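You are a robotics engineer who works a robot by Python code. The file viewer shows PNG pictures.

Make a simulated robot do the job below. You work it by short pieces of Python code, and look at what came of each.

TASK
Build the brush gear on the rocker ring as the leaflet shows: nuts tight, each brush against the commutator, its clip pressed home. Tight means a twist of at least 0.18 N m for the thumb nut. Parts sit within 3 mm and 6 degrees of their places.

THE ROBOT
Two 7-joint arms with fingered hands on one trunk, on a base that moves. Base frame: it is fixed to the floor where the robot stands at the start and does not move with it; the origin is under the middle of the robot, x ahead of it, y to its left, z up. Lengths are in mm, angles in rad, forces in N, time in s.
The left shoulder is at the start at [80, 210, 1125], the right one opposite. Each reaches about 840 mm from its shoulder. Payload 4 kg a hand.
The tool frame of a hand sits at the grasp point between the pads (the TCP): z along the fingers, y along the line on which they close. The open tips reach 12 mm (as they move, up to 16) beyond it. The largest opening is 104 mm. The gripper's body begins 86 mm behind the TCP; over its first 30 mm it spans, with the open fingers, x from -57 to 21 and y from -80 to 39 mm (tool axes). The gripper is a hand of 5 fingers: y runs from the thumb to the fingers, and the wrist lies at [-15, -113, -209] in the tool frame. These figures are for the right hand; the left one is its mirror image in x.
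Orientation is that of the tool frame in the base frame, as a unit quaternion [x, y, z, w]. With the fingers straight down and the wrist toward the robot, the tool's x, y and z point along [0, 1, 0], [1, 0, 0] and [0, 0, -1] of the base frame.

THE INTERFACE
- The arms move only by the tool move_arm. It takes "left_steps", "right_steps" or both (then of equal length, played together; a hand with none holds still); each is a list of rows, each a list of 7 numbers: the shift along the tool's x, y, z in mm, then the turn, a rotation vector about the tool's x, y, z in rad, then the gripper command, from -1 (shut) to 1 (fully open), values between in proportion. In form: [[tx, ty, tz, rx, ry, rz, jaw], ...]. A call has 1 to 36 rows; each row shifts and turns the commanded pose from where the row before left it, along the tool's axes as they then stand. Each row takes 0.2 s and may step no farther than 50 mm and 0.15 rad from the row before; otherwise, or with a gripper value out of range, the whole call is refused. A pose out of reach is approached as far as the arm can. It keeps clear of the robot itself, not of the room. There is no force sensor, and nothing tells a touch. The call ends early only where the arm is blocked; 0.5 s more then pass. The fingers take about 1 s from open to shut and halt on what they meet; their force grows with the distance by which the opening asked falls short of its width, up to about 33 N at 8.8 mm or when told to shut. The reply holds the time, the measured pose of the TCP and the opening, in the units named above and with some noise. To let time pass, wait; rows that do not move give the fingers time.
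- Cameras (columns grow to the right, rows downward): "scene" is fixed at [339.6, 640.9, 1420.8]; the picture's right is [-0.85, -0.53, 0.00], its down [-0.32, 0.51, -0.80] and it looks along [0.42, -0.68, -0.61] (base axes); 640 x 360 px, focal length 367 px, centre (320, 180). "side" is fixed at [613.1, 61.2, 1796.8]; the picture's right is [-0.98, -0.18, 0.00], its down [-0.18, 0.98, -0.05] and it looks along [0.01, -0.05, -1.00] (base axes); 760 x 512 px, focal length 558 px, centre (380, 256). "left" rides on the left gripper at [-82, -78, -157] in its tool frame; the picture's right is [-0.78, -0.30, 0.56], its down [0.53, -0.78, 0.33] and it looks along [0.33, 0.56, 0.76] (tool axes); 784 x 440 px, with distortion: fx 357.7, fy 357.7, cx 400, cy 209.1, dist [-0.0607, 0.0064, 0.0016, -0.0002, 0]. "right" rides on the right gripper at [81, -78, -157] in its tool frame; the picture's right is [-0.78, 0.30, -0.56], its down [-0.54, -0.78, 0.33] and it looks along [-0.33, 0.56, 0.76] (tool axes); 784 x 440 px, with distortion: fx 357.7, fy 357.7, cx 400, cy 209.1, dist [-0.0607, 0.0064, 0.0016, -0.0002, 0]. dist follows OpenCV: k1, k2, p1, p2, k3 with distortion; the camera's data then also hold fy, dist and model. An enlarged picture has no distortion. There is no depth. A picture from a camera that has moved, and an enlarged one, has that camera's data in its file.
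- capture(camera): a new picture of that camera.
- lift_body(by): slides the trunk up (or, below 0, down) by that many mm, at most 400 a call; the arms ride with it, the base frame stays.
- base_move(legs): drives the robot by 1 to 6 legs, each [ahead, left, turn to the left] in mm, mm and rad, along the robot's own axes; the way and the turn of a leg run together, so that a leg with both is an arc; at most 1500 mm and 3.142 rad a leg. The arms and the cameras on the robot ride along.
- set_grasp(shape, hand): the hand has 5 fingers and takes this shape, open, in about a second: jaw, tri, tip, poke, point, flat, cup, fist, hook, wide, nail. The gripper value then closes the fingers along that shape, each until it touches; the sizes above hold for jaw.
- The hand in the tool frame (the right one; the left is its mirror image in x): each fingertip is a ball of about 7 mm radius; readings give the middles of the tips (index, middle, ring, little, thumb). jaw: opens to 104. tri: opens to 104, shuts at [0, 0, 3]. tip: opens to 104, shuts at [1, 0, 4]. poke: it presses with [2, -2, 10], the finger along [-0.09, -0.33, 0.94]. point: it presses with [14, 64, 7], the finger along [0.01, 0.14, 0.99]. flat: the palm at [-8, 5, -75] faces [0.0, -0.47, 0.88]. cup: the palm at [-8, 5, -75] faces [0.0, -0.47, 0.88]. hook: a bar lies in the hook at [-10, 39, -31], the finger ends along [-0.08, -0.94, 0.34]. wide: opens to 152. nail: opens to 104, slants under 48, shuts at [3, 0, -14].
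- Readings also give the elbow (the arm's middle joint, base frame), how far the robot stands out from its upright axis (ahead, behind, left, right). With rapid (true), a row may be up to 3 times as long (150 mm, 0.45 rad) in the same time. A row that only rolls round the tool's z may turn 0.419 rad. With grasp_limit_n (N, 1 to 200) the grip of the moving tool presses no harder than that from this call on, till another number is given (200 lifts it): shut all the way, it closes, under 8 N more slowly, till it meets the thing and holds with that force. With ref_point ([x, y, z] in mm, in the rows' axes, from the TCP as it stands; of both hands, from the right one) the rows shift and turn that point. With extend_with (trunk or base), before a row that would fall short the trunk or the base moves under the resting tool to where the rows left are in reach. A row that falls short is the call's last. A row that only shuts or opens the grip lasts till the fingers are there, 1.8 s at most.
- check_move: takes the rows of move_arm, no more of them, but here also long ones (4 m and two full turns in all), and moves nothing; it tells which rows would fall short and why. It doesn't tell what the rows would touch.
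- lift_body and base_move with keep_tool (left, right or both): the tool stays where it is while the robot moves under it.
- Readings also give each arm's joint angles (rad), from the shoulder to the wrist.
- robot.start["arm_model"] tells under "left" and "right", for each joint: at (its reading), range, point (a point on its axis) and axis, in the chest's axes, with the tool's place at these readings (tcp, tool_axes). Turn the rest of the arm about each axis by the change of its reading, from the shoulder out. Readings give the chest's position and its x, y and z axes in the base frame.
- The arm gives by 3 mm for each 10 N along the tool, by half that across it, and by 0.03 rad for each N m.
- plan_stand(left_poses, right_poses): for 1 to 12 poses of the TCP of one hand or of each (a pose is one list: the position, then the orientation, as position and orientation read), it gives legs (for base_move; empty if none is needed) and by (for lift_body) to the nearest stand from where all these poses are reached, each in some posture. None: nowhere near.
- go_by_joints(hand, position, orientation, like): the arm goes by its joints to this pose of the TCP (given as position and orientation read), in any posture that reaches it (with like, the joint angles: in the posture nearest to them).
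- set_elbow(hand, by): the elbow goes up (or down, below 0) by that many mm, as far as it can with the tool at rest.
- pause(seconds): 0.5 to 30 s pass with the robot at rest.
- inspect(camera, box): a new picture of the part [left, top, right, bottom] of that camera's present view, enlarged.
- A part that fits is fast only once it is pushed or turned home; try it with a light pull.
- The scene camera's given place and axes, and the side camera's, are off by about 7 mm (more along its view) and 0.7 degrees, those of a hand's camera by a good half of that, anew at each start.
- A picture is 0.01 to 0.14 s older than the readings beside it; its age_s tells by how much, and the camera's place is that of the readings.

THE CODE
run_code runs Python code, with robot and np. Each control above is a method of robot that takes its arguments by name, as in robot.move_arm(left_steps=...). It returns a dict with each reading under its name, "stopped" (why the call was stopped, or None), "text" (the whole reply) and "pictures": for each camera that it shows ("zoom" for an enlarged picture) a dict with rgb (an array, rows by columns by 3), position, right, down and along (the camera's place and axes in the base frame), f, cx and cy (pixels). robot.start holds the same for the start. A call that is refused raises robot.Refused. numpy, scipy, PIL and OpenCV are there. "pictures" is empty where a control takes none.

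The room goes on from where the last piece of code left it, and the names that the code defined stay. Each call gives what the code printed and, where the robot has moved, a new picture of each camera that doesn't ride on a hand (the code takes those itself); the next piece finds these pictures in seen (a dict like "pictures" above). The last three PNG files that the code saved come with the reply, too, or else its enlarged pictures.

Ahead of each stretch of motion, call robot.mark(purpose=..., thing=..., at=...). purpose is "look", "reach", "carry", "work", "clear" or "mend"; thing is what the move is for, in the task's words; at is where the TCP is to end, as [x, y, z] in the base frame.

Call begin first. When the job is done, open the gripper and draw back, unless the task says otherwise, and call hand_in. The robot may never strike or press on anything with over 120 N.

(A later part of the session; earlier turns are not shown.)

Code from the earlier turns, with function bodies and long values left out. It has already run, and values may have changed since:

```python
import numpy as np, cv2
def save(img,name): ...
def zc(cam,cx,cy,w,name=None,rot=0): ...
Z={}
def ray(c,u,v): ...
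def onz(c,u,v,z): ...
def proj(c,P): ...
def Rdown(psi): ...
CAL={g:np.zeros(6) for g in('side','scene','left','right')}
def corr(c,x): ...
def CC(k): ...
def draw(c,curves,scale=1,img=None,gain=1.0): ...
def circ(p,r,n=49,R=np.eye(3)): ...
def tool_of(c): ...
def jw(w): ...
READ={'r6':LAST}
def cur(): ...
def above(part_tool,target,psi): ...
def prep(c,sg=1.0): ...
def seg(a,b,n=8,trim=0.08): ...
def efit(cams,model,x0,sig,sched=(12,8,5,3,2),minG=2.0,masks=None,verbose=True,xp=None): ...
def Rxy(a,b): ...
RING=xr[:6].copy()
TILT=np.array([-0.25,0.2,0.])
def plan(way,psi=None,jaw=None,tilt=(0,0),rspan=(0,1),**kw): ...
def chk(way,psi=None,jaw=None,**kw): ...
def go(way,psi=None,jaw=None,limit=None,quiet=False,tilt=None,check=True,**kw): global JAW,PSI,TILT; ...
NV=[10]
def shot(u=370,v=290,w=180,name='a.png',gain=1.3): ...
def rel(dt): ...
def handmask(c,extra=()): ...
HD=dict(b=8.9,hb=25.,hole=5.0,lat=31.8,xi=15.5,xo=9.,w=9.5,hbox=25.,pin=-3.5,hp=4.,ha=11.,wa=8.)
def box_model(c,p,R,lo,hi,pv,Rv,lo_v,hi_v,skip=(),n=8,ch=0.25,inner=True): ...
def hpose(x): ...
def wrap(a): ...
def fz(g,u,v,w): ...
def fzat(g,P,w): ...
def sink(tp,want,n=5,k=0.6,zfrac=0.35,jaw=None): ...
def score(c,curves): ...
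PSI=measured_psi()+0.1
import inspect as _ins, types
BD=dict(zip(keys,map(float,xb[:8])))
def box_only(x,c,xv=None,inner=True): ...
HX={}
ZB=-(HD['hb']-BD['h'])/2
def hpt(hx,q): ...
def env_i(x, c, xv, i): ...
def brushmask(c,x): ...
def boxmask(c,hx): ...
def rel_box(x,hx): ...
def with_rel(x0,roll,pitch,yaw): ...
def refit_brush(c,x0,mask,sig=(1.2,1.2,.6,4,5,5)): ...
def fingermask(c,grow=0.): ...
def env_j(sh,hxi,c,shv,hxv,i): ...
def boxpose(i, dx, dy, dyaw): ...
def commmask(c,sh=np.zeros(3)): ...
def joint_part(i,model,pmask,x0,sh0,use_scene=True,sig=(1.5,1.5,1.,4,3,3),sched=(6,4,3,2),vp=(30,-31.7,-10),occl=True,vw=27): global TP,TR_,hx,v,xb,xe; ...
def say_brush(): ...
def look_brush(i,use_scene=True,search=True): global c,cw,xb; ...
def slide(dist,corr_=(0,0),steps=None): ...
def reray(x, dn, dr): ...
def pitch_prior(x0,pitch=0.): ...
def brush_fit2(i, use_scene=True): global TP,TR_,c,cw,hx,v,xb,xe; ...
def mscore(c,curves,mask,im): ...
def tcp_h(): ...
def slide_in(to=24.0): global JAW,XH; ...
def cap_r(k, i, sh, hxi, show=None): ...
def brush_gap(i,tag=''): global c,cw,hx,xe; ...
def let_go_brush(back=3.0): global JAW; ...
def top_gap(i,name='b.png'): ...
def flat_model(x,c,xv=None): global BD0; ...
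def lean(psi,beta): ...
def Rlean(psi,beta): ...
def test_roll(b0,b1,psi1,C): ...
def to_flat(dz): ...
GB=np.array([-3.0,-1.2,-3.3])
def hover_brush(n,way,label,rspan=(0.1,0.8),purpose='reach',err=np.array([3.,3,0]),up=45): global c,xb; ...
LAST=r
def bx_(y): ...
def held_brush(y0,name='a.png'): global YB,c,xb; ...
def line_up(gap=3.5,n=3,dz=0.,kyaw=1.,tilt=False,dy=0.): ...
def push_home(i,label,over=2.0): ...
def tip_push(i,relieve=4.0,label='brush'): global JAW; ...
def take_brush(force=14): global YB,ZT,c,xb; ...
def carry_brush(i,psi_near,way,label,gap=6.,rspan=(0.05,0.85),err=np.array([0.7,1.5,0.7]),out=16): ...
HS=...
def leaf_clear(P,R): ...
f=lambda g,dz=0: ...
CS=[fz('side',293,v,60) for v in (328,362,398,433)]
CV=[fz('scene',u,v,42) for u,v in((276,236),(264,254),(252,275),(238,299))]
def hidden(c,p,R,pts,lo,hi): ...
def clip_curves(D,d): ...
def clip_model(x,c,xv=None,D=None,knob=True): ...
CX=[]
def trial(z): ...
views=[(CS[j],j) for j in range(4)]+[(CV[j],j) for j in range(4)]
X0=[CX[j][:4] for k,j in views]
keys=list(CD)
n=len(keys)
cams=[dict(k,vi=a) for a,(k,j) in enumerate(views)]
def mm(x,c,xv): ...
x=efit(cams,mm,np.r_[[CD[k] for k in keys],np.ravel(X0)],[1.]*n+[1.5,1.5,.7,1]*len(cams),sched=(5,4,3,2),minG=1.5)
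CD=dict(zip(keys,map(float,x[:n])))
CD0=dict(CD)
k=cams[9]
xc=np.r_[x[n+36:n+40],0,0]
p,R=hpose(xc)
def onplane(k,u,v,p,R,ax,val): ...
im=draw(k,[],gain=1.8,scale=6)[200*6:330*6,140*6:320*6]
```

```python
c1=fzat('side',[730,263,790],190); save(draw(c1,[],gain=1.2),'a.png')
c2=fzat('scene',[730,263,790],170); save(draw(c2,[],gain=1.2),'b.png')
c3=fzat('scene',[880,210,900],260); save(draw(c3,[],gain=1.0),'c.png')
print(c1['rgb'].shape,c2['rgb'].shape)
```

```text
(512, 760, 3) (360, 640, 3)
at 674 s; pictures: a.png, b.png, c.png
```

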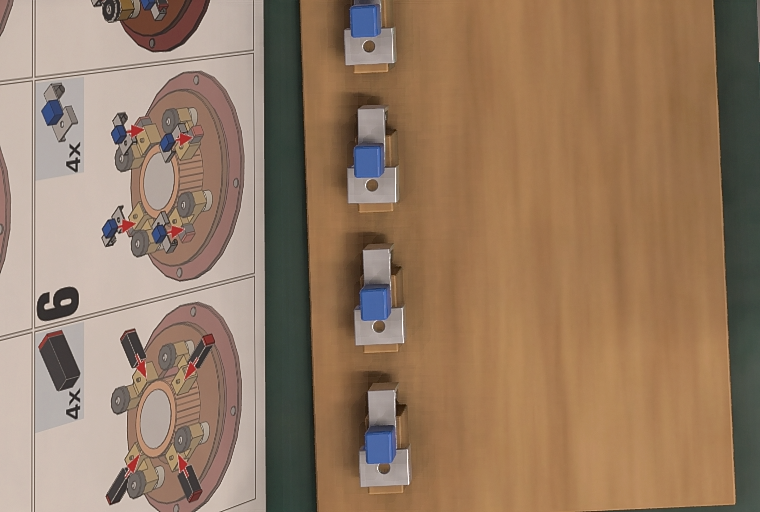

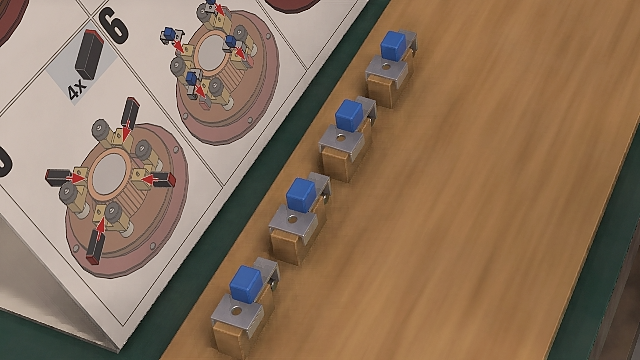

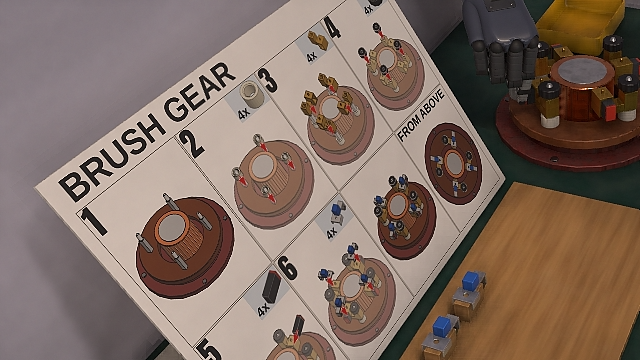

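```python
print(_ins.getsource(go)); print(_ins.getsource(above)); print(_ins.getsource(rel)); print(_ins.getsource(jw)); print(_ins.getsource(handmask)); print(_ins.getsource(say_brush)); print(GB,HX)
a=zc('scene',320+ (455-320)*260/640*0+0,180,640)
c1=fzat('side',[868,120,840],130); save(draw(c1,[],gain=1.2),'a.png')
c2=fzat('scene',[711,353,785],36); save(draw(c2,[],gain=1.5,scale=1.5),'b.png')
c3=fzat('side',hpt(HX[0],[0,0,0])*0+RING,130); save(draw(c3,[],gain=1.5),'c.png')
```

```text
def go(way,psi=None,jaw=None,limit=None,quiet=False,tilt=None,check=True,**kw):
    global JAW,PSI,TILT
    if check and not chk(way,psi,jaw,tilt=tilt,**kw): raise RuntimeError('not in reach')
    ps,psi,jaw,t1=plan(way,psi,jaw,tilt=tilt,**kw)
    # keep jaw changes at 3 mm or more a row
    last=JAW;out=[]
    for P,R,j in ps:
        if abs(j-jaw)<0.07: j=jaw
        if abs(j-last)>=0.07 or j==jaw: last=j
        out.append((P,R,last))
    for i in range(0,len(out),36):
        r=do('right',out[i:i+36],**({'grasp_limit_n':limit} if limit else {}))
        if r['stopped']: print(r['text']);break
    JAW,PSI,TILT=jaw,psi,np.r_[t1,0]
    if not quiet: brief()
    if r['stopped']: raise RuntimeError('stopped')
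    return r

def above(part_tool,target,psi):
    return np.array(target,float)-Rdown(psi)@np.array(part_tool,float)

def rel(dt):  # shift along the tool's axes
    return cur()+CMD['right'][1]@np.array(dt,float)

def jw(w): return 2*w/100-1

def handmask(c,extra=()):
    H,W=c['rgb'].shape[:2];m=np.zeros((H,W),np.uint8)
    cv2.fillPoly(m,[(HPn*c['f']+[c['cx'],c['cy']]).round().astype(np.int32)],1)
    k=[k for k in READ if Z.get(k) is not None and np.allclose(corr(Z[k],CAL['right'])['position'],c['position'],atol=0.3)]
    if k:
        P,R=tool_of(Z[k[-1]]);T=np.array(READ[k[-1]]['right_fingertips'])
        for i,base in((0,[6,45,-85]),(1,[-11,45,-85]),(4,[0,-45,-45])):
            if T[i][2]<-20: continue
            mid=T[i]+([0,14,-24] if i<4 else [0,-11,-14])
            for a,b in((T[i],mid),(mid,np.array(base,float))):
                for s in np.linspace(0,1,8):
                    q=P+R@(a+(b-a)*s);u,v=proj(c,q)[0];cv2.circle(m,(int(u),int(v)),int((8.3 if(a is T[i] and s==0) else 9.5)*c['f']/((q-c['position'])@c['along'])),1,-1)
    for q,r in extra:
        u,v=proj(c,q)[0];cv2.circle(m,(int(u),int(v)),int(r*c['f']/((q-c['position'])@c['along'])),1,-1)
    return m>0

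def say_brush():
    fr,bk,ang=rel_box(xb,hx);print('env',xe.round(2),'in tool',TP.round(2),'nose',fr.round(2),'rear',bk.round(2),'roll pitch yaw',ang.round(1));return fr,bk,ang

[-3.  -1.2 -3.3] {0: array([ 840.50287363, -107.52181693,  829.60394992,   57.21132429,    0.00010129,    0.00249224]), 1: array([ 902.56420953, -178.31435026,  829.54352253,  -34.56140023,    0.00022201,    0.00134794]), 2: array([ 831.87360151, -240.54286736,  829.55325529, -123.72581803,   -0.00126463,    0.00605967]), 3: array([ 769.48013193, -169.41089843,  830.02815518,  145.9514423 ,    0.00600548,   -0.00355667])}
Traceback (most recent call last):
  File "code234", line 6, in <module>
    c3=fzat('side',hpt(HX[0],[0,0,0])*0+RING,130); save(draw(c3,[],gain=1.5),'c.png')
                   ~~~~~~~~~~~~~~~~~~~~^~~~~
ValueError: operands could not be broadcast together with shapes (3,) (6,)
at 674 s; pictures: a.png, b.png
```

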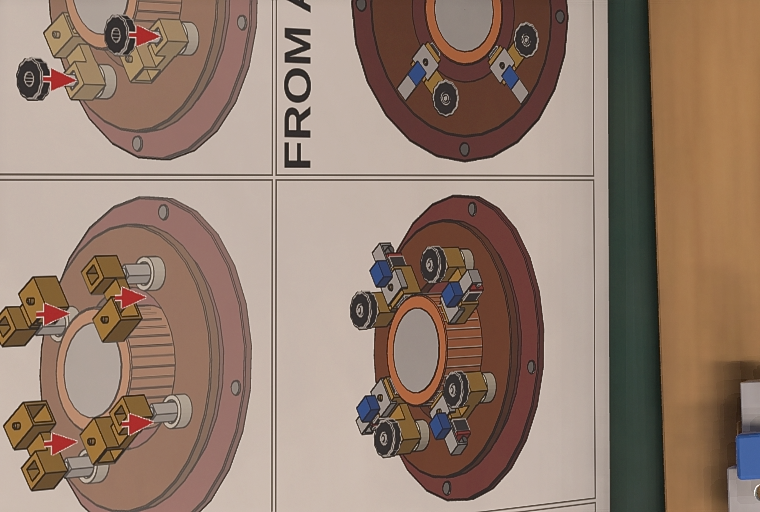

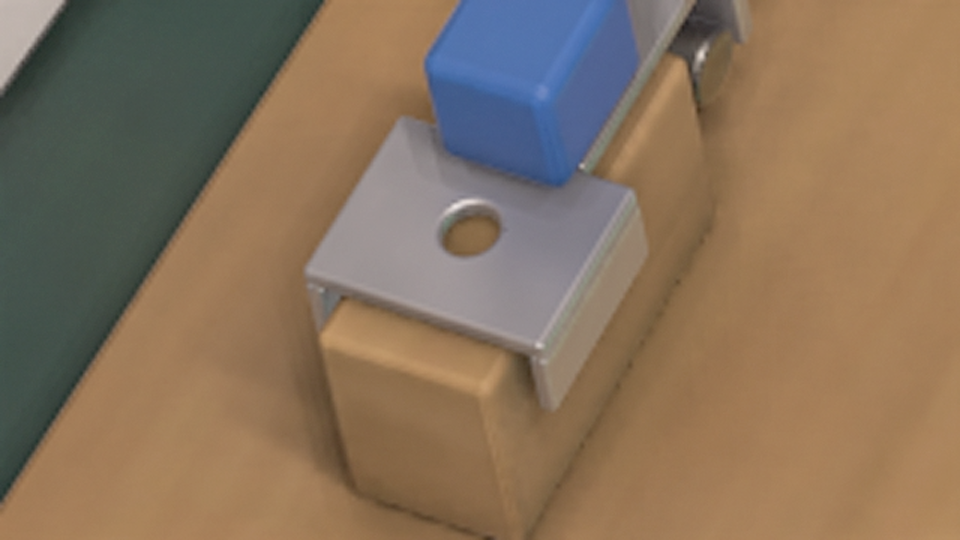

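```python
ks=[k for k in READ if Z.get(k) is not None]
for k in ks[-14:]:
    r=READ[k];print(k,r['t'],r['right_width'],r['right_fingertips'][0],r['right_fingertips'][1],r['right_fingertips'][4],Z[k]['f'])
print(HS.round(1)); print(BD, ZB, HD)
c3=fzat('scene',[883,-100,850],70); save(draw(c3,[],gain=1.9,scale=1.5),'c.png')
w=robot.capture(camera='right')['pictures']['right'];save(draw(w,[],gain=1.6,scale=1.4),'b.png')
```

```text
r188 639.4 7.9 [0.8, 10.3, 4.8] [-9.4, -1.6, -57.6] [1.5, -11.6, 2.9] 1378.9
r189 640.4 7.5 [0.4, 8.0, 4.0] [-9.4, -1.6, -57.6] [0.8, -12.8, 3.0] 1378.9
r190 641.7 7.6 [0.4, 8.0, 4.0] [-9.4, -1.6, -57.6] [0.8, -12.8, 3.0] 1378.9
r191 643.3 7.4 [0.9, 10.6, 3.7] [-9.4, -1.6, -57.6] [0.2, -11.8, 2.6] 1539.2
r192 647.4 0.4 [1.8, 4.1, 4.1] [-8.0, -2.3, -55.2] [-1.3, -4.9, 2.8] 1539.2
r193 653.3 30.7 [0.2, 22.6, 4.2] [-9.0, -2.2, -47.5] [-0.5, -23.1, 2.1] 1381.5
r194 654.6 30.7 [0.2, 22.6, 4.2] [-9.0, -2.2, -47.5] [-0.5, -23.1, 2.1] 1539.2
r195 656.6 7.7 [1.3, 7.9, 3.4] [-9.6, -3.0, -55.1] [-0.5, -12.8, 1.8] 1632.0
r196 665.2 8.2 [1.3, 7.9, 3.4] [-9.6, -1.4, -59.6] [1.5, -14.2, 2.2] 1378.9
r197 666.0 8.7 [1.3, 7.9, 3.4] [-9.6, -1.4, -59.6] [1.5, -14.2, 2.2] 1378.9
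r198 667.5 7.9 [1.3, 7.9, 3.4] [-9.6, -1.4, -59.6] [0.0, -14.3, 2.1] 1378.9
r199 669.2 7.4 [1.3, 7.9, 3.4] [-9.6, -1.4, -59.6] [0.0, -14.3, 2.1] 1539.2
r200 673.6 0.0 [2.1, 5.2, 3.9] [-8.1, -4.8, -54.9] [-1.2, -3.7, 3.5] 1539.2
r201 674.3 0.0 [2.9, 5.6, 4.3] [-7.9, -1.8, -59.4] [-0.9, -4.8, 2.7] 1539.2
[[   1.   10.    4.    8.]
 [   0.  -12.    3.    9.]
 [   3.   18.  -14.    9.]
 [   0.  -22.  -15.   10.]
 [   6.   32.  -38.   10.]
 [   0.  -40.  -42.   13.]
 [ -10.   30.  -30.   10.]
 [  -9.    5.  -27.    9.]
 [ -27.   33.  -40.   10.]
 [ -25.    8.  -38.    9.]
 [ -44.   30.  -50.   10.]
 [ -37.    8.  -48.    9.]
 [ -48.   25.  -85.   12.]
 [ -28.   30.  -80.   13.]
 [   6.   30.  -78.   13.]
 [ -45.  -20. -100.   14.]
 [ -43.  -66. -116.   15.]
 [  10.  -66. -116.   15.]
 [ -15. -113. -209.   52.]
 [  81.  -78. -157.   26.]]
{'L': 37.203388381684036, 'w': 6.25413297724539, 'h': 20.08035887037952, 'c': 0.8781603291202624, 'cl': 1.2263480144163212, 'cap': 2.607455451209476, 'wc': 5.979130271540021, 'hc': 0.28715195573065483} -2.5038672977629925 {'b': 8.567403428796913, 'hb': 25.088093465905505, 'hole': 4.765357670958267, 'lat': 31.712, 'xi': 15.345663206804987, 'xo': 8.461148268800793, 'w': 9.002452932353362, 'hbox': 25.088093465905505, 'pin': -3.4685, 'hp': 3.964, 'ha': 10.901, 'wa': 7.928}
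at 674 s; pictures: c.png, b.png
```

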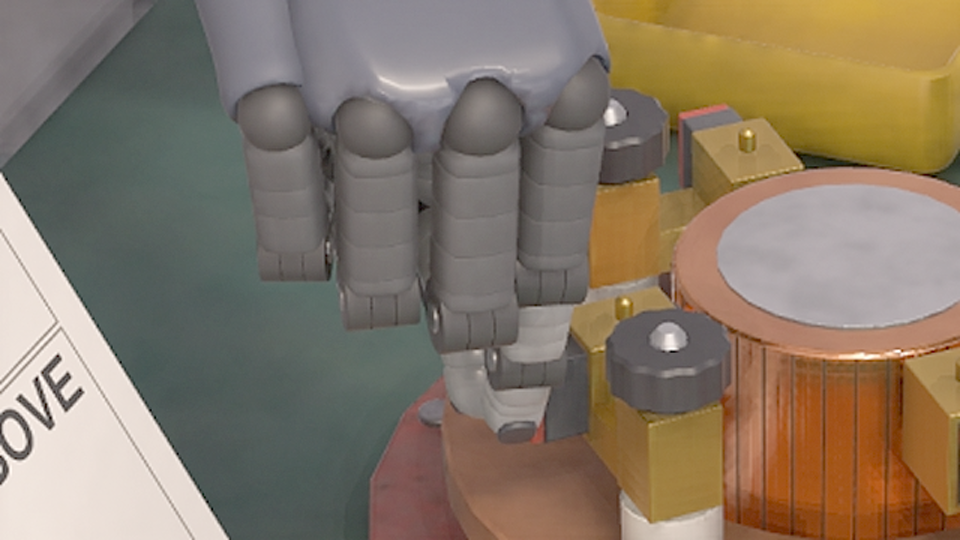

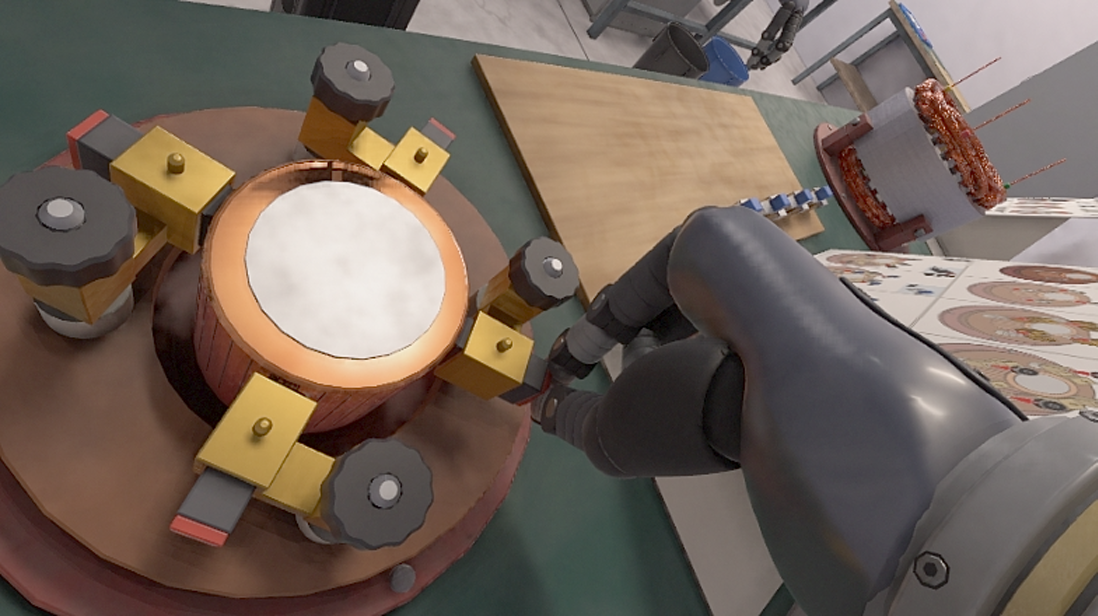

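```python
def grid_on(k,xp=2.):
    c=CC(k);P,R=tool_of(Z[k]);cv=[]
    for y in range(-30,41,10): cv.append((np.array([P+R@[xp,y,z] for z in(-40,15)]),(0,255,0) if y else (255,0,0)))
    for z in range(-40,11,10): cv.append((np.array([P+R@[xp,y,z] for y in(-30,40)]),(0,255,0) if z else (255,0,0)))
    T=np.array(READ[k]['right_fingertips'])
    cv+=[(np.array([P+R@T[0]]),(255,255,0)),(np.array([P+R@T[4]]),(255,255,0))]
    return draw(c,cv,gain=2.0,scale=1.5)
save(grid_on('r195'),'a.png');save(grid_on('r199'),'b.png');save(draw(CC('r195'),[],gain=2.2,scale=1.5),'c.png')
```

```text
at 674 s; pictures: a.png, b.png, c.png
```

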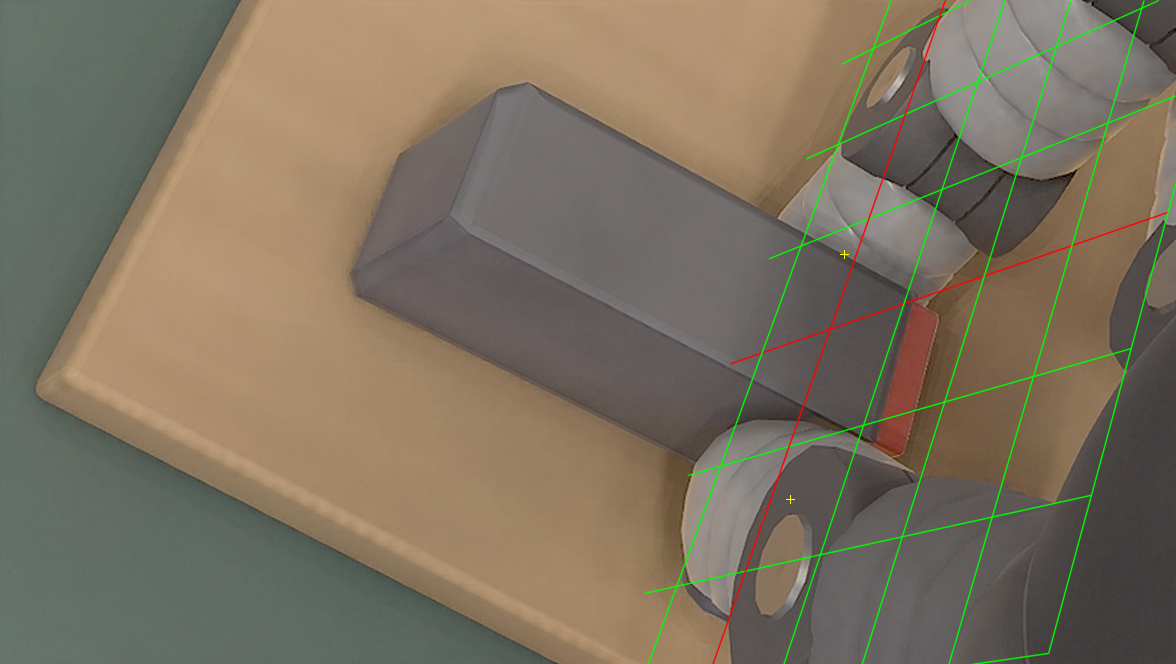

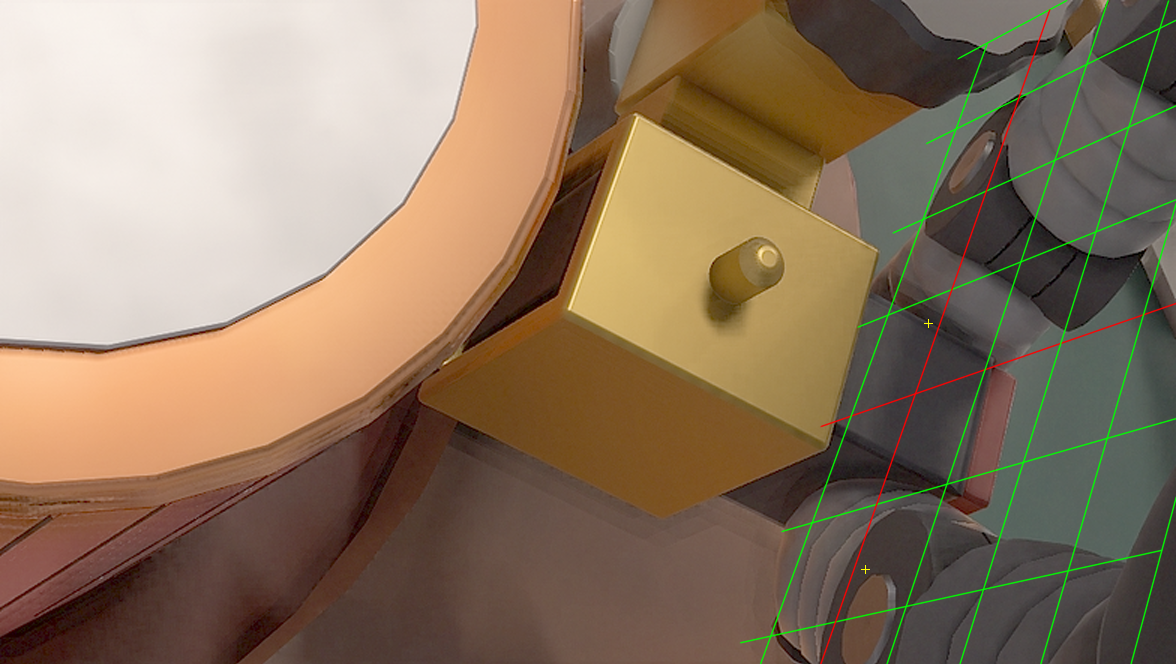

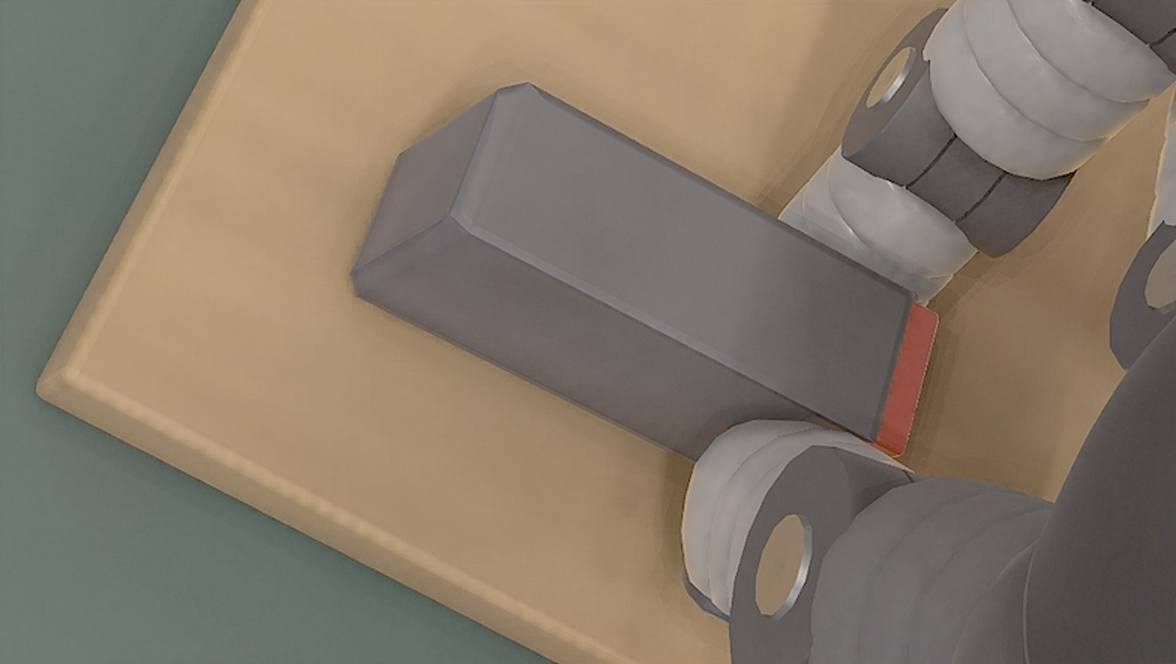

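```python
def bp(k,uv,xp):
    c=CC(k);P,R=tool_of(Z[k]);d=c['along']+c['right']*(uv[0]-c['cx'])/c['f']+c['down']*(uv[1]-c['cy'])/c['f']
    o=R.T@(c['position']-P);d=R.T@d;t=(xp-o[0])/d[0];return (o+t*d).round(1)
for xp in(8,9,10,11):
    print(xp,'DIP',bp('r195',np.array([890,77])/1.5,xp),'rim',bp('r195',np.array([843,153])/1.5,xp),bp('r195',np.array([945,9])/1.5,xp),'thumb',bp('r195',np.array([783,565])/1.5,xp))
for xp in(-5,-6,-7,-8): print(bp('r195',np.array([997,255])/1.5,xp))
print([bp('r199',np.array([1088,17])/1.5,xp) for xp in (9,10,11)])
```

```text
8 DIP [ 8.  17.6 -7.2] rim [ 8.  11.5 -3.9] [  8.   22.4 -12.2] thumb [  8.  -24.4 -16.6]
9 DIP [ 9.  16.4 -9.2] rim [ 9.  10.3 -6. ] [  9.   21.1 -14.2] thumb [  9.  -25.2 -18.5]
10 DIP [ 10.   15.1 -11.2] rim [10.   9.1 -8. ] [ 10.   19.7 -16.2] thumb [ 10.  -25.9 -20.4]
11 DIP [ 11.   13.8 -13.3] rim [ 11.    7.9 -10.1] [ 11.   18.4 -18.1] thumb [ 11.  -26.6 -22.3]
[-5.   8.4 -8.9]
[-6.   9.4 -7.2]
[-7.  10.4 -5.5]
[-8.  11.4 -3.7]
[array([  9. ,  26.2, -20.6]), array([ 10. ,  24.8, -22.4]), array([ 11. ,  23.4, -24.3])]
at 674 s; pictures: none, as the robot has not moved
```

```python
PC=np.array([0.7,-1.2,3.0]);GK=np.array([13.6,0,6.8]);ROLL,PITCH=4.,10.
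def tilt_for(psi,roll=None,pitch=None):
    roll=ROLL if roll is None else roll;pitch=PITCH if pitch is None else pitch
    R=Rdown(psi);return (-roll*R[:,0]+pitch*R[:,1])[:2]
def Rt(psi,t): return Rxy(*t)@Rdown(psi)
def path_clear(way,psi,jaw,**kw):
    ps=plan(way,psi,jaw,**kw)[0];L=[leaf_clear(P,R) for P,R,_ in ps];return len(ps),[l[0] for l in L],[l[1] for l in L]
psi=CX[0][3]+90;t=tilt_for(psi);print(t,Rt(psi,t).round(2))
g=hpt(CX[0],GK)-Rt(psi,t)@PC;print('grasp',g,leaf_clear(g,Rt(psi,t)))
for j in range(4):
    gj=hpt(CX[j],GK)-Rt(psi,t)@PC;print(j,gj.round(1),leaf_clear(gj,Rt(psi,t)))
for i in range(4):
    ps_=wrap(HX[i][3]+90);tt=tilt_for(ps_);gi=hpt(HX[i],[-3.5+GK[0],-31.7,1.6+GK[2]])-Rt(ps_,tt)@PC;print('box',i,ps_,gi.round(1),leaf_clear(gi,Rt(ps_,tt)))
o=hpose(hx)[1][:,0];p0=cur();hov=g+[0,0,22]-np.array([4.,3,1])
way=[p0+7*o+[0,0,2],p0+7*o+[0,0,55],[775,-45,893],hov+[-8,-10,45],hov]
print(p0,PSI,TILT,path_clear(way,psi,jw(26),tilt=t,rspan=(0.15,0.8),jspan=(0.4,0.75)));print(chk(way,psi,jw(26),tilt=t,rspan=(0.15,0.8),jspan=(0.4,0.75)))
```

```text
[10.63635962 -1.69347397] [[-0.22  0.97  0.03]
 [ 0.96  0.21  0.18]
 [ 0.17  0.07 -0.98]]
grasp [756.28517808 158.66653185 800.92893912] (np.float64(43.4), 6, np.float64(225.5))
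0 [756.3 158.7 800.9] (np.float64(43.4), 6, np.float64(225.5))
1 [743.2 218.6 801.1] (np.float64(44.4), 6, np.float64(225.4))
2 [728.9 278.9 801.1] (np.float64(46.2), 6, np.float64(226.4))
3 [715.3 339.2 800.4] (np.float64(47.2), 6, np.float64(226.7))
box 0 147.2113242886419 [ 872.4 -114.6  840.9] (np.float64(49.6), 10, np.float64(33.9))
box 1 55.438599774523226 [ 894.5 -210.   840.9] (np.float64(172.1), 4, np.float64(141.7))
box 2 -33.72581803397128 [ 800.1 -232.9  840.9] (np.float64(214.2), 19, np.float64(277.8))
box 3 -124.04855769516627 [ 777.3 -137.6  841.3] (np.float64(111.8), 19, np.float64(182.0))
[ 878.01250225 -101.13494522  822.99499803] 145.19157663008082 [2.16435316 3.36386317 0.        ] (29, [np.float64(36.6), np.float64(38.2), np.float64(41.3), np.float64(45.4), np.float64(48.9), np.float64(52.2), np.float64(56.6), np.float64(62.0), np.float64(68.3), np.float64(74.1), np.float64(79.6), np.float64(84.9), np.float64(88.5), np.float64(90.0), np.float64(90.6), np.float64(90.8), np.float64(91.1), np.float64(91.2), np.float64(91.3), np.float64(91.2), np.float64(90.5), np.float64(90.0), np.float64(88.8), np.float64(85.8), np.float64(80.9), np.float64(75.1), np.float64(69.0), np.float64(63.2), np.float64(58.0)], [10, 10, 10, 10, 10, 10, 10, 10, 10, 10, 10, 10, 10, 10, 10, 10, 10, 10, 10, 8, 8, 8, 6, 6, 6, 6, 6, 6, 6])
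True
at 674 s; pictures: scene, side
```

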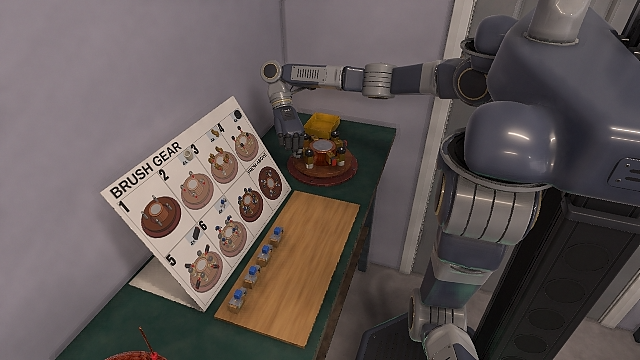

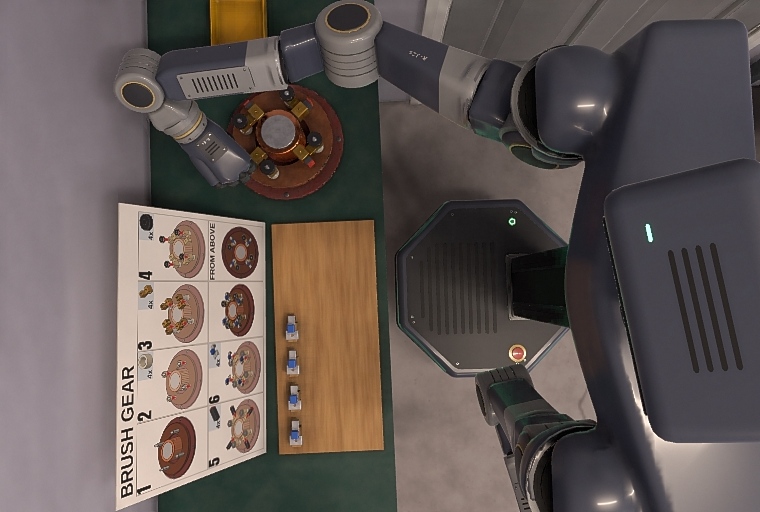

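```python
way=[p0+9*o+[0,0,2],p0+9*o+[0,0,55],[778,-42,893],hov+[-4,-8,45],hov]
robot.mark(purpose='reach',thing='first clip',at=g.round(1).tolist())
go(way,psi,jw(26),tilt=t,rspan=(0.15,0.8),jspan=(0.4,0.75),limit=200)
c=shot(365,280,190,name=None)
save(draw(c,[],gain=1.3,scale=1.5),'a.png');save(draw(c,clip_model(CX[0],c),gain=1.3,scale=1.5),'b.png')
```

```text
t 680.5 P [758.2 157.9 824. ] err [5.9 2.2 2.1] rot err deg [ 0.2  -0.14 -0.7 ] w 25.0 tips [-0.1, 19.9, 4.1] [-1.3, -20.8, 2.4] elbow [642.1, -195.5, 903.9] q [ 0.2   0.75 -1.28  1.79  0.13 -1.54  1.25]
at 681 s; pictures: scene, side, a.png, b.png
```

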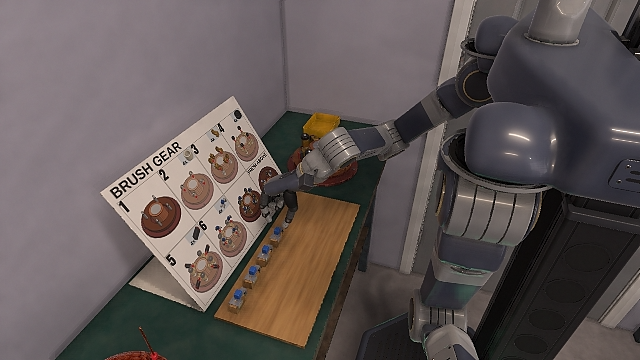

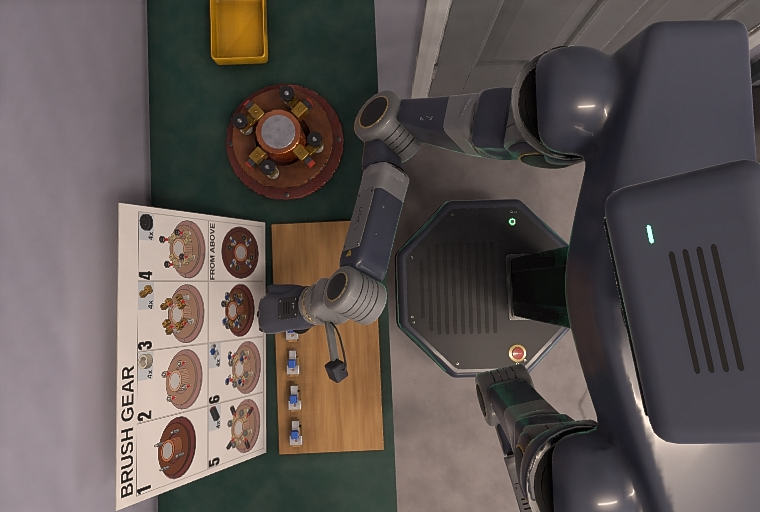

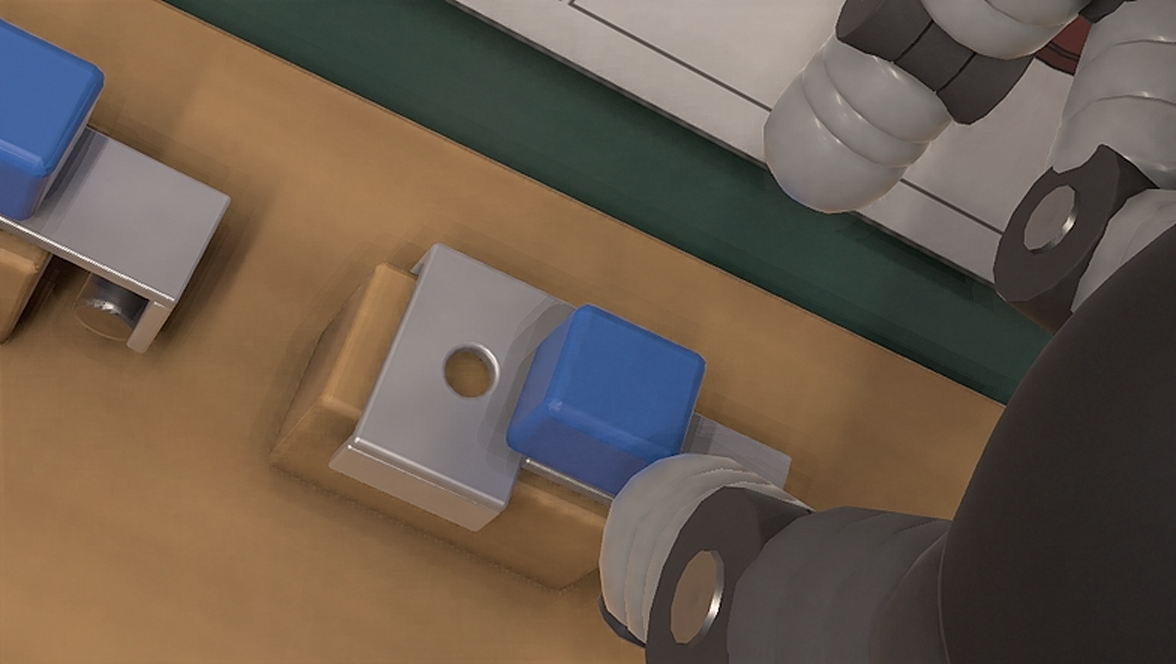

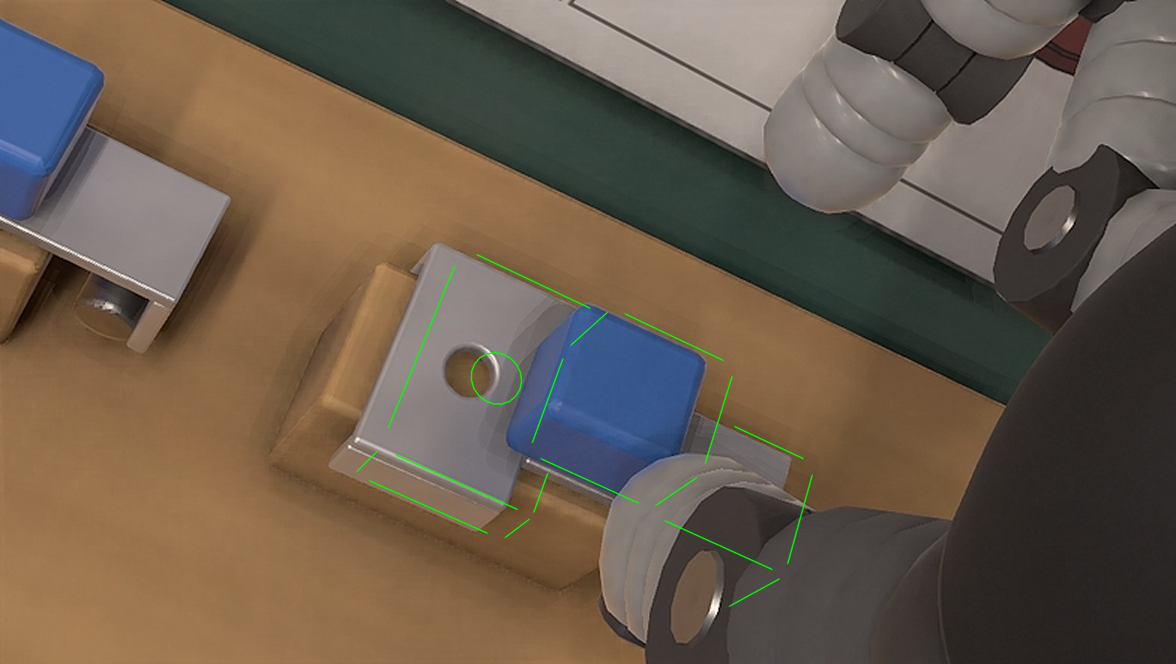

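```python
def search_clip(c,x0,rng=4,mk=None):
    mk=handmask(c) if mk is None else mk;imc=prep(c);f=lambda x:mscore(c,clip_model(x,c),mk,imc)
    x=max((x0+[dx,dy,0,0,0,0] for dx in np.arange(-rng,rng+.1,.5) for dy in np.arange(-rng,rng+.1,.5)),key=f)
    x=max((x+[dx,dy,0,yw,0,0] for dx in (-.4,0,.4) for dy in (-.4,0,.4) for yw in np.arange(-6,6.1,1)),key=f)
    return x
xc=search_clip(c,CX[0]);print(xc.round(2))
xc=efit([c],lambda x,k,xv:clip_model(x,k,xv),xc,[2,2,2,3,2,2],sched=(6,4,3,2),masks=[handmask(c)],minG=1.0);print(xc.round(2))
save(draw(c,clip_model(xc,c),gain=1.3,scale=1.5),'a.png')
u,v_=proj(corr(w,CAL['right']) if False else c,hpt(xc,[-7,0,-3]))[0]
z1=zc('right',340,275,80);save(draw(z1,[],gain=1.3,scale=1.5),'b.png')
z2=fzat('scene',hpt(CX[2],[0,0,-4]),26);save(draw(z2,[],gain=1.5,scale=1.6),'c.png')
```

```text
[751.05 175.4  791.22 -77.25   0.     0.  ]
fit n 96 of 127 med 0.28 inl 0.93
[751.44 175.31 790.26 -77.24   0.27   0.15]
at 681 s; pictures: a.png, b.png, c.png
```

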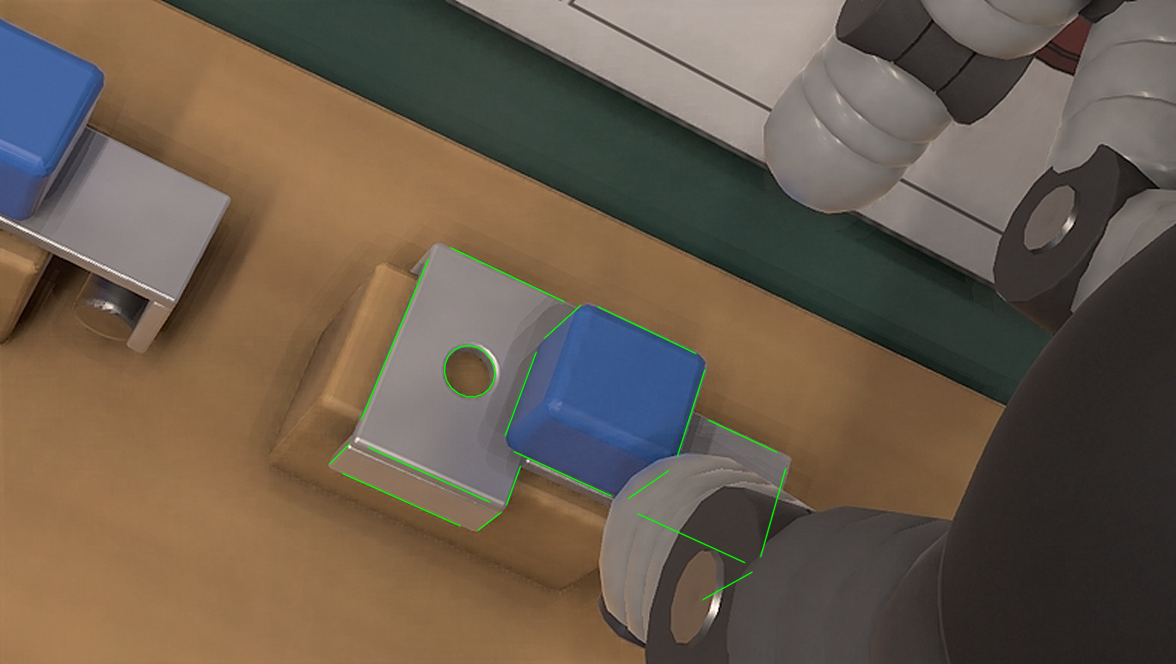

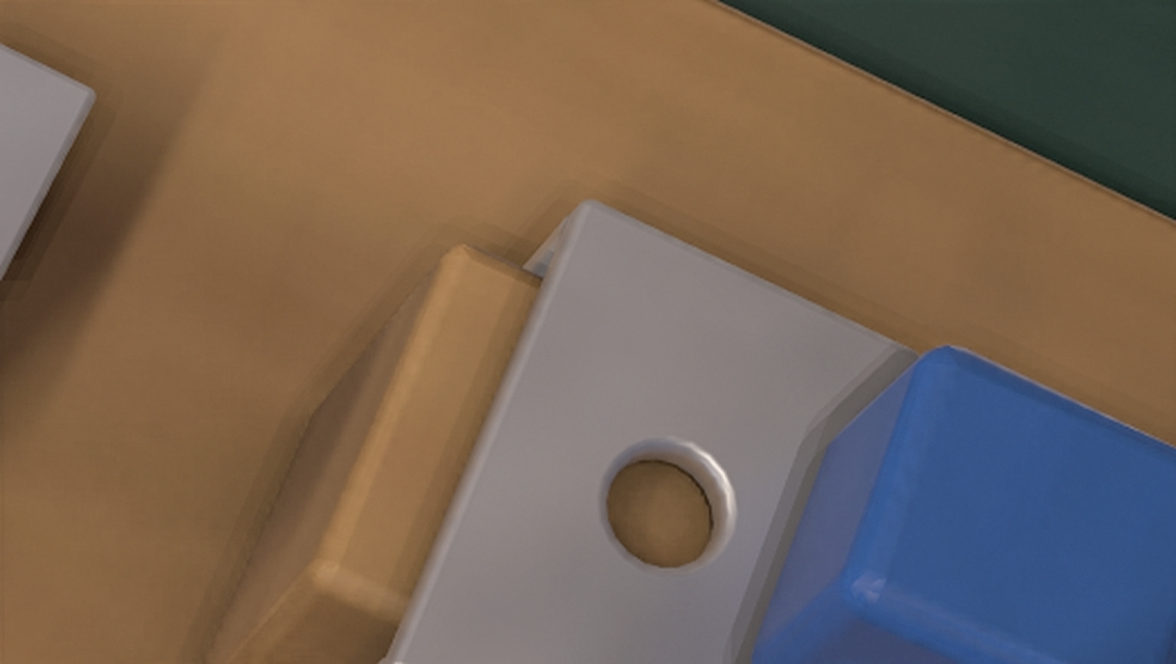

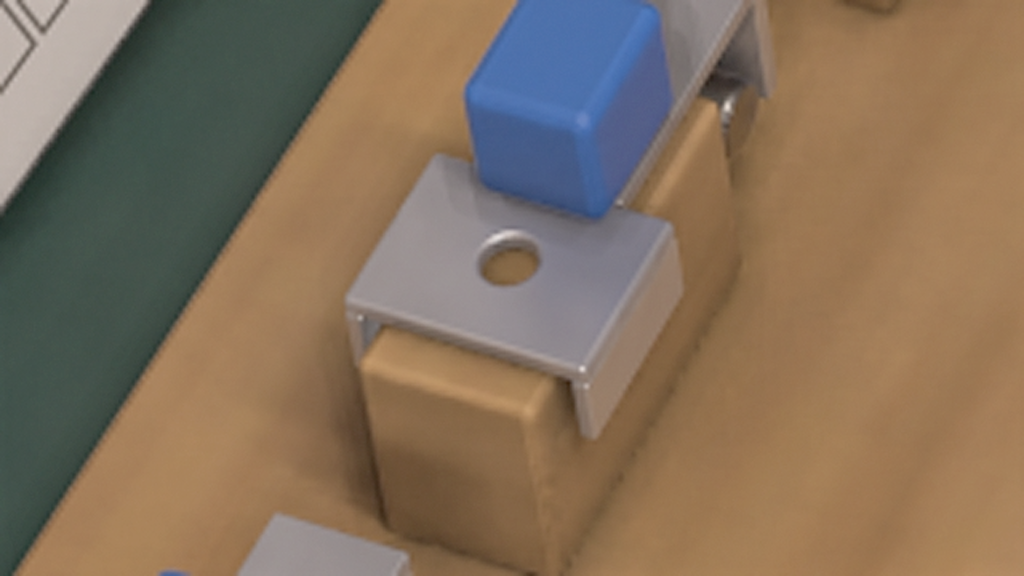

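```python
def fit_clip(c,x0,z=None,zs=0.4,rng=3):
    x=search_clip(c,x0,rng);xp=x.copy()
    if z is not None: xp[2]=z
    x=efit([c],lambda x,k,xv:clip_model(x,k,xv),x,[2,2,zs,3,1,1],sched=(6,4,3,2),masks=[handmask(c)],minG=1.0,xp=np.r_[xp[:4],0,0]);return x
def knob_in_tool(x):
    P,R=tool_of(Z['r%d'%NV[0]]);return R.T@(hpt(x,GK)-P)
xc=fit_clip(c,xc,791.2,0.15);print(xc.round(2),knob_in_tool(xc).round(2))
sink(knob_in_tool(xc),PC+[0,0,0.6],k=0.0,n=5)
c=shot(350,275,170,name=None);xc=fit_clip(c,xc,791.2,0.15);print(xc.round(2),'knob point in tool',knob_in_tool(xc).round(2))
save(draw(c,clip_model(xc,c),gain=1.3,scale=1.3),'a.png')
v=fzat('scene',hpt(CX[0],GK),34);save(draw(v,[],gain=1.5,scale=1.5),'b.png')
```

```text
fit n 95 of 127 med 0.45 inl 0.84
[751.02 175.4  791.16 -77.3    0.17  -0.22] [ 0.41 -5.59 25.33]
t 681.8 P [754.2 160.5 801.5] err [5.5 2.  1.3] rot err deg [ 0.2  -0.14 -0.7 ] w 25.0 tips [-0.1, 19.9, 4.1] [-1.3, -20.8, 2.4] elbow [631.9, -200.1, 894.5] q [ 0.22  0.71 -1.33  1.76  0.08 -1.49  1.28]
fit n 125 of 126 med 0.5 inl 0.74
[751.88 174.77 791.17 -77.07  -0.09  -0.18] knob point in tool [ 0.86 -0.27  3.87]
at 682 s; pictures: scene, side, a.png, b.png
```

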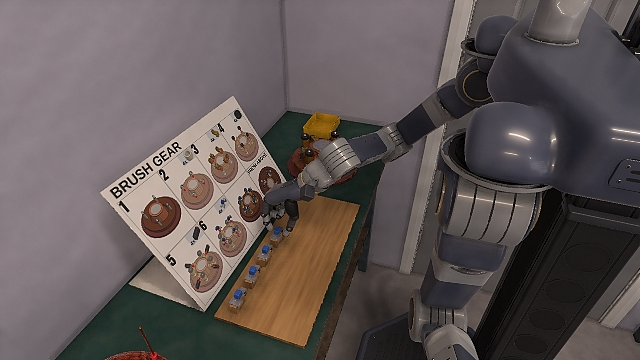

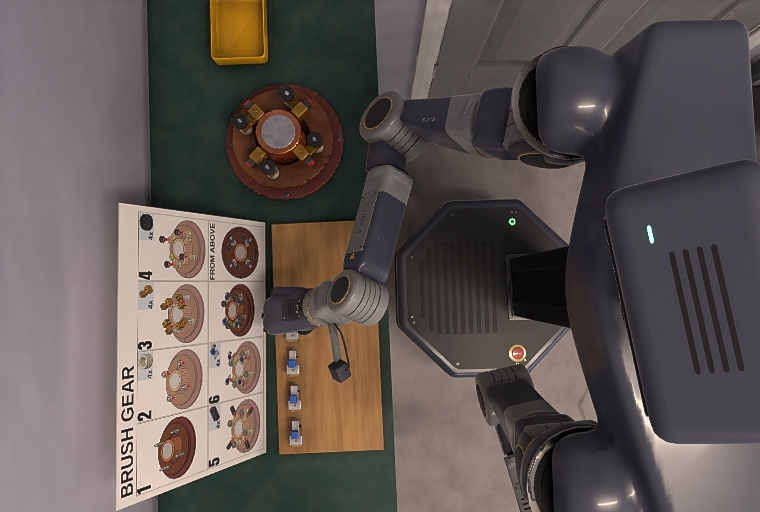

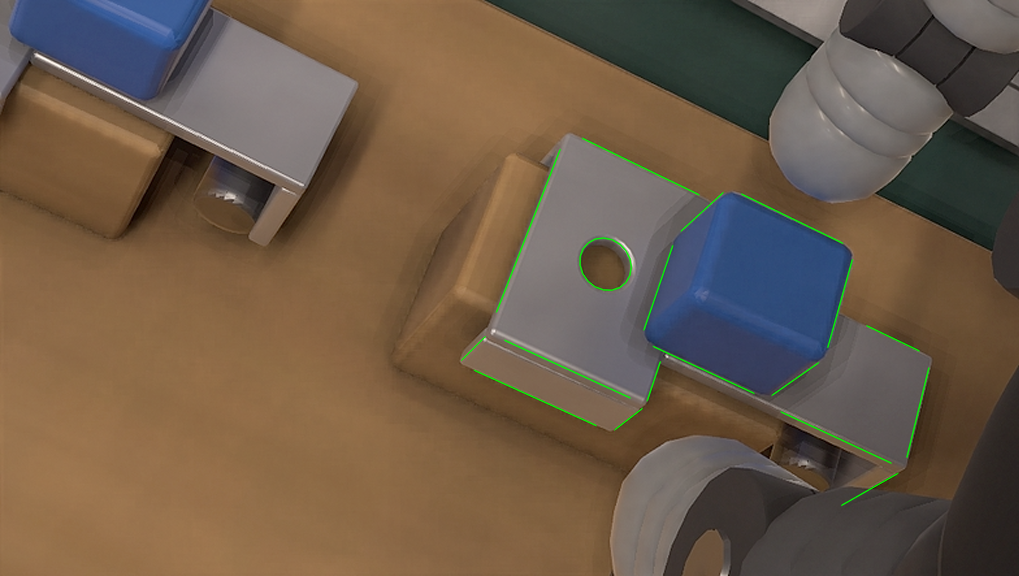

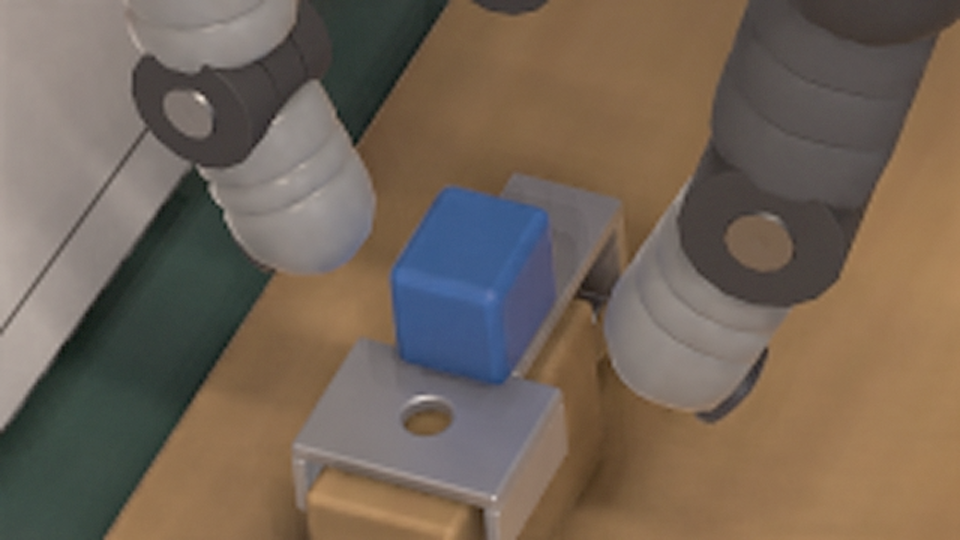

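```python
xf=fit_clip(c,xc,None,3.0,1);print('free',xf.round(2),knob_in_tool(xf).round(2))
xs=efit([v],lambda x,k,xv:clip_model(x,k,xv),CX[0],[1,1,.3,2,1,1],sched=(8,6,4,3),masks=[fingermask(v)],minG=1.0);print('scene',xs.round(2))
P,R=tool_of(Z['r%d'%NV[0]]);T=np.array(LAST['right_fingertips'])
def ball(c,q,r=7):
    return np.array([q+r*(np.cos(a)*c['right']+np.sin(a)*c['down']) for a in np.linspace(0,2*np.pi,30)])
cv=[(ball(v,P+R@T[i]),(255,255,0)) for i in (0,4)]
save(draw(v,clip_model(xs,v)+cv,gain=1.5,scale=1.5),'b.png')
save(draw(c,clip_model(xf,c)+[(ball(c,P+R@T[i]),(255,255,0)) for i in (0,4)],gain=1.3,scale=1.3),'a.png')
xj=efit([c,v],lambda x,k,xv:clip_model(x,k,xv),xc,[2,2,2,3,1,1],sched=(8,6,4,3),masks=[handmask(c),fingermask(v)],minG=1.0);print('joint',xj.round(2),knob_in_tool(xj).round(2))
```

```text
fit n 125 of 126 med 0.48 inl 0.74
free [752.09 174.72 790.79 -77.08  -0.17  -0.06] [ 0.7  -0.08  4.24]
fit n 115 of 122 med 0.33 inl 0.86
scene [751.59 173.18 791.17 -77.16  -0.58  -0.32]
fit n 208 of 249 med 0.61 inl 0.68
joint [751.93 174.73 791.02 -77.29  -0.37  -0.59] [ 0.84 -0.33  3.94]
at 682 s; pictures: b.png, a.png
```

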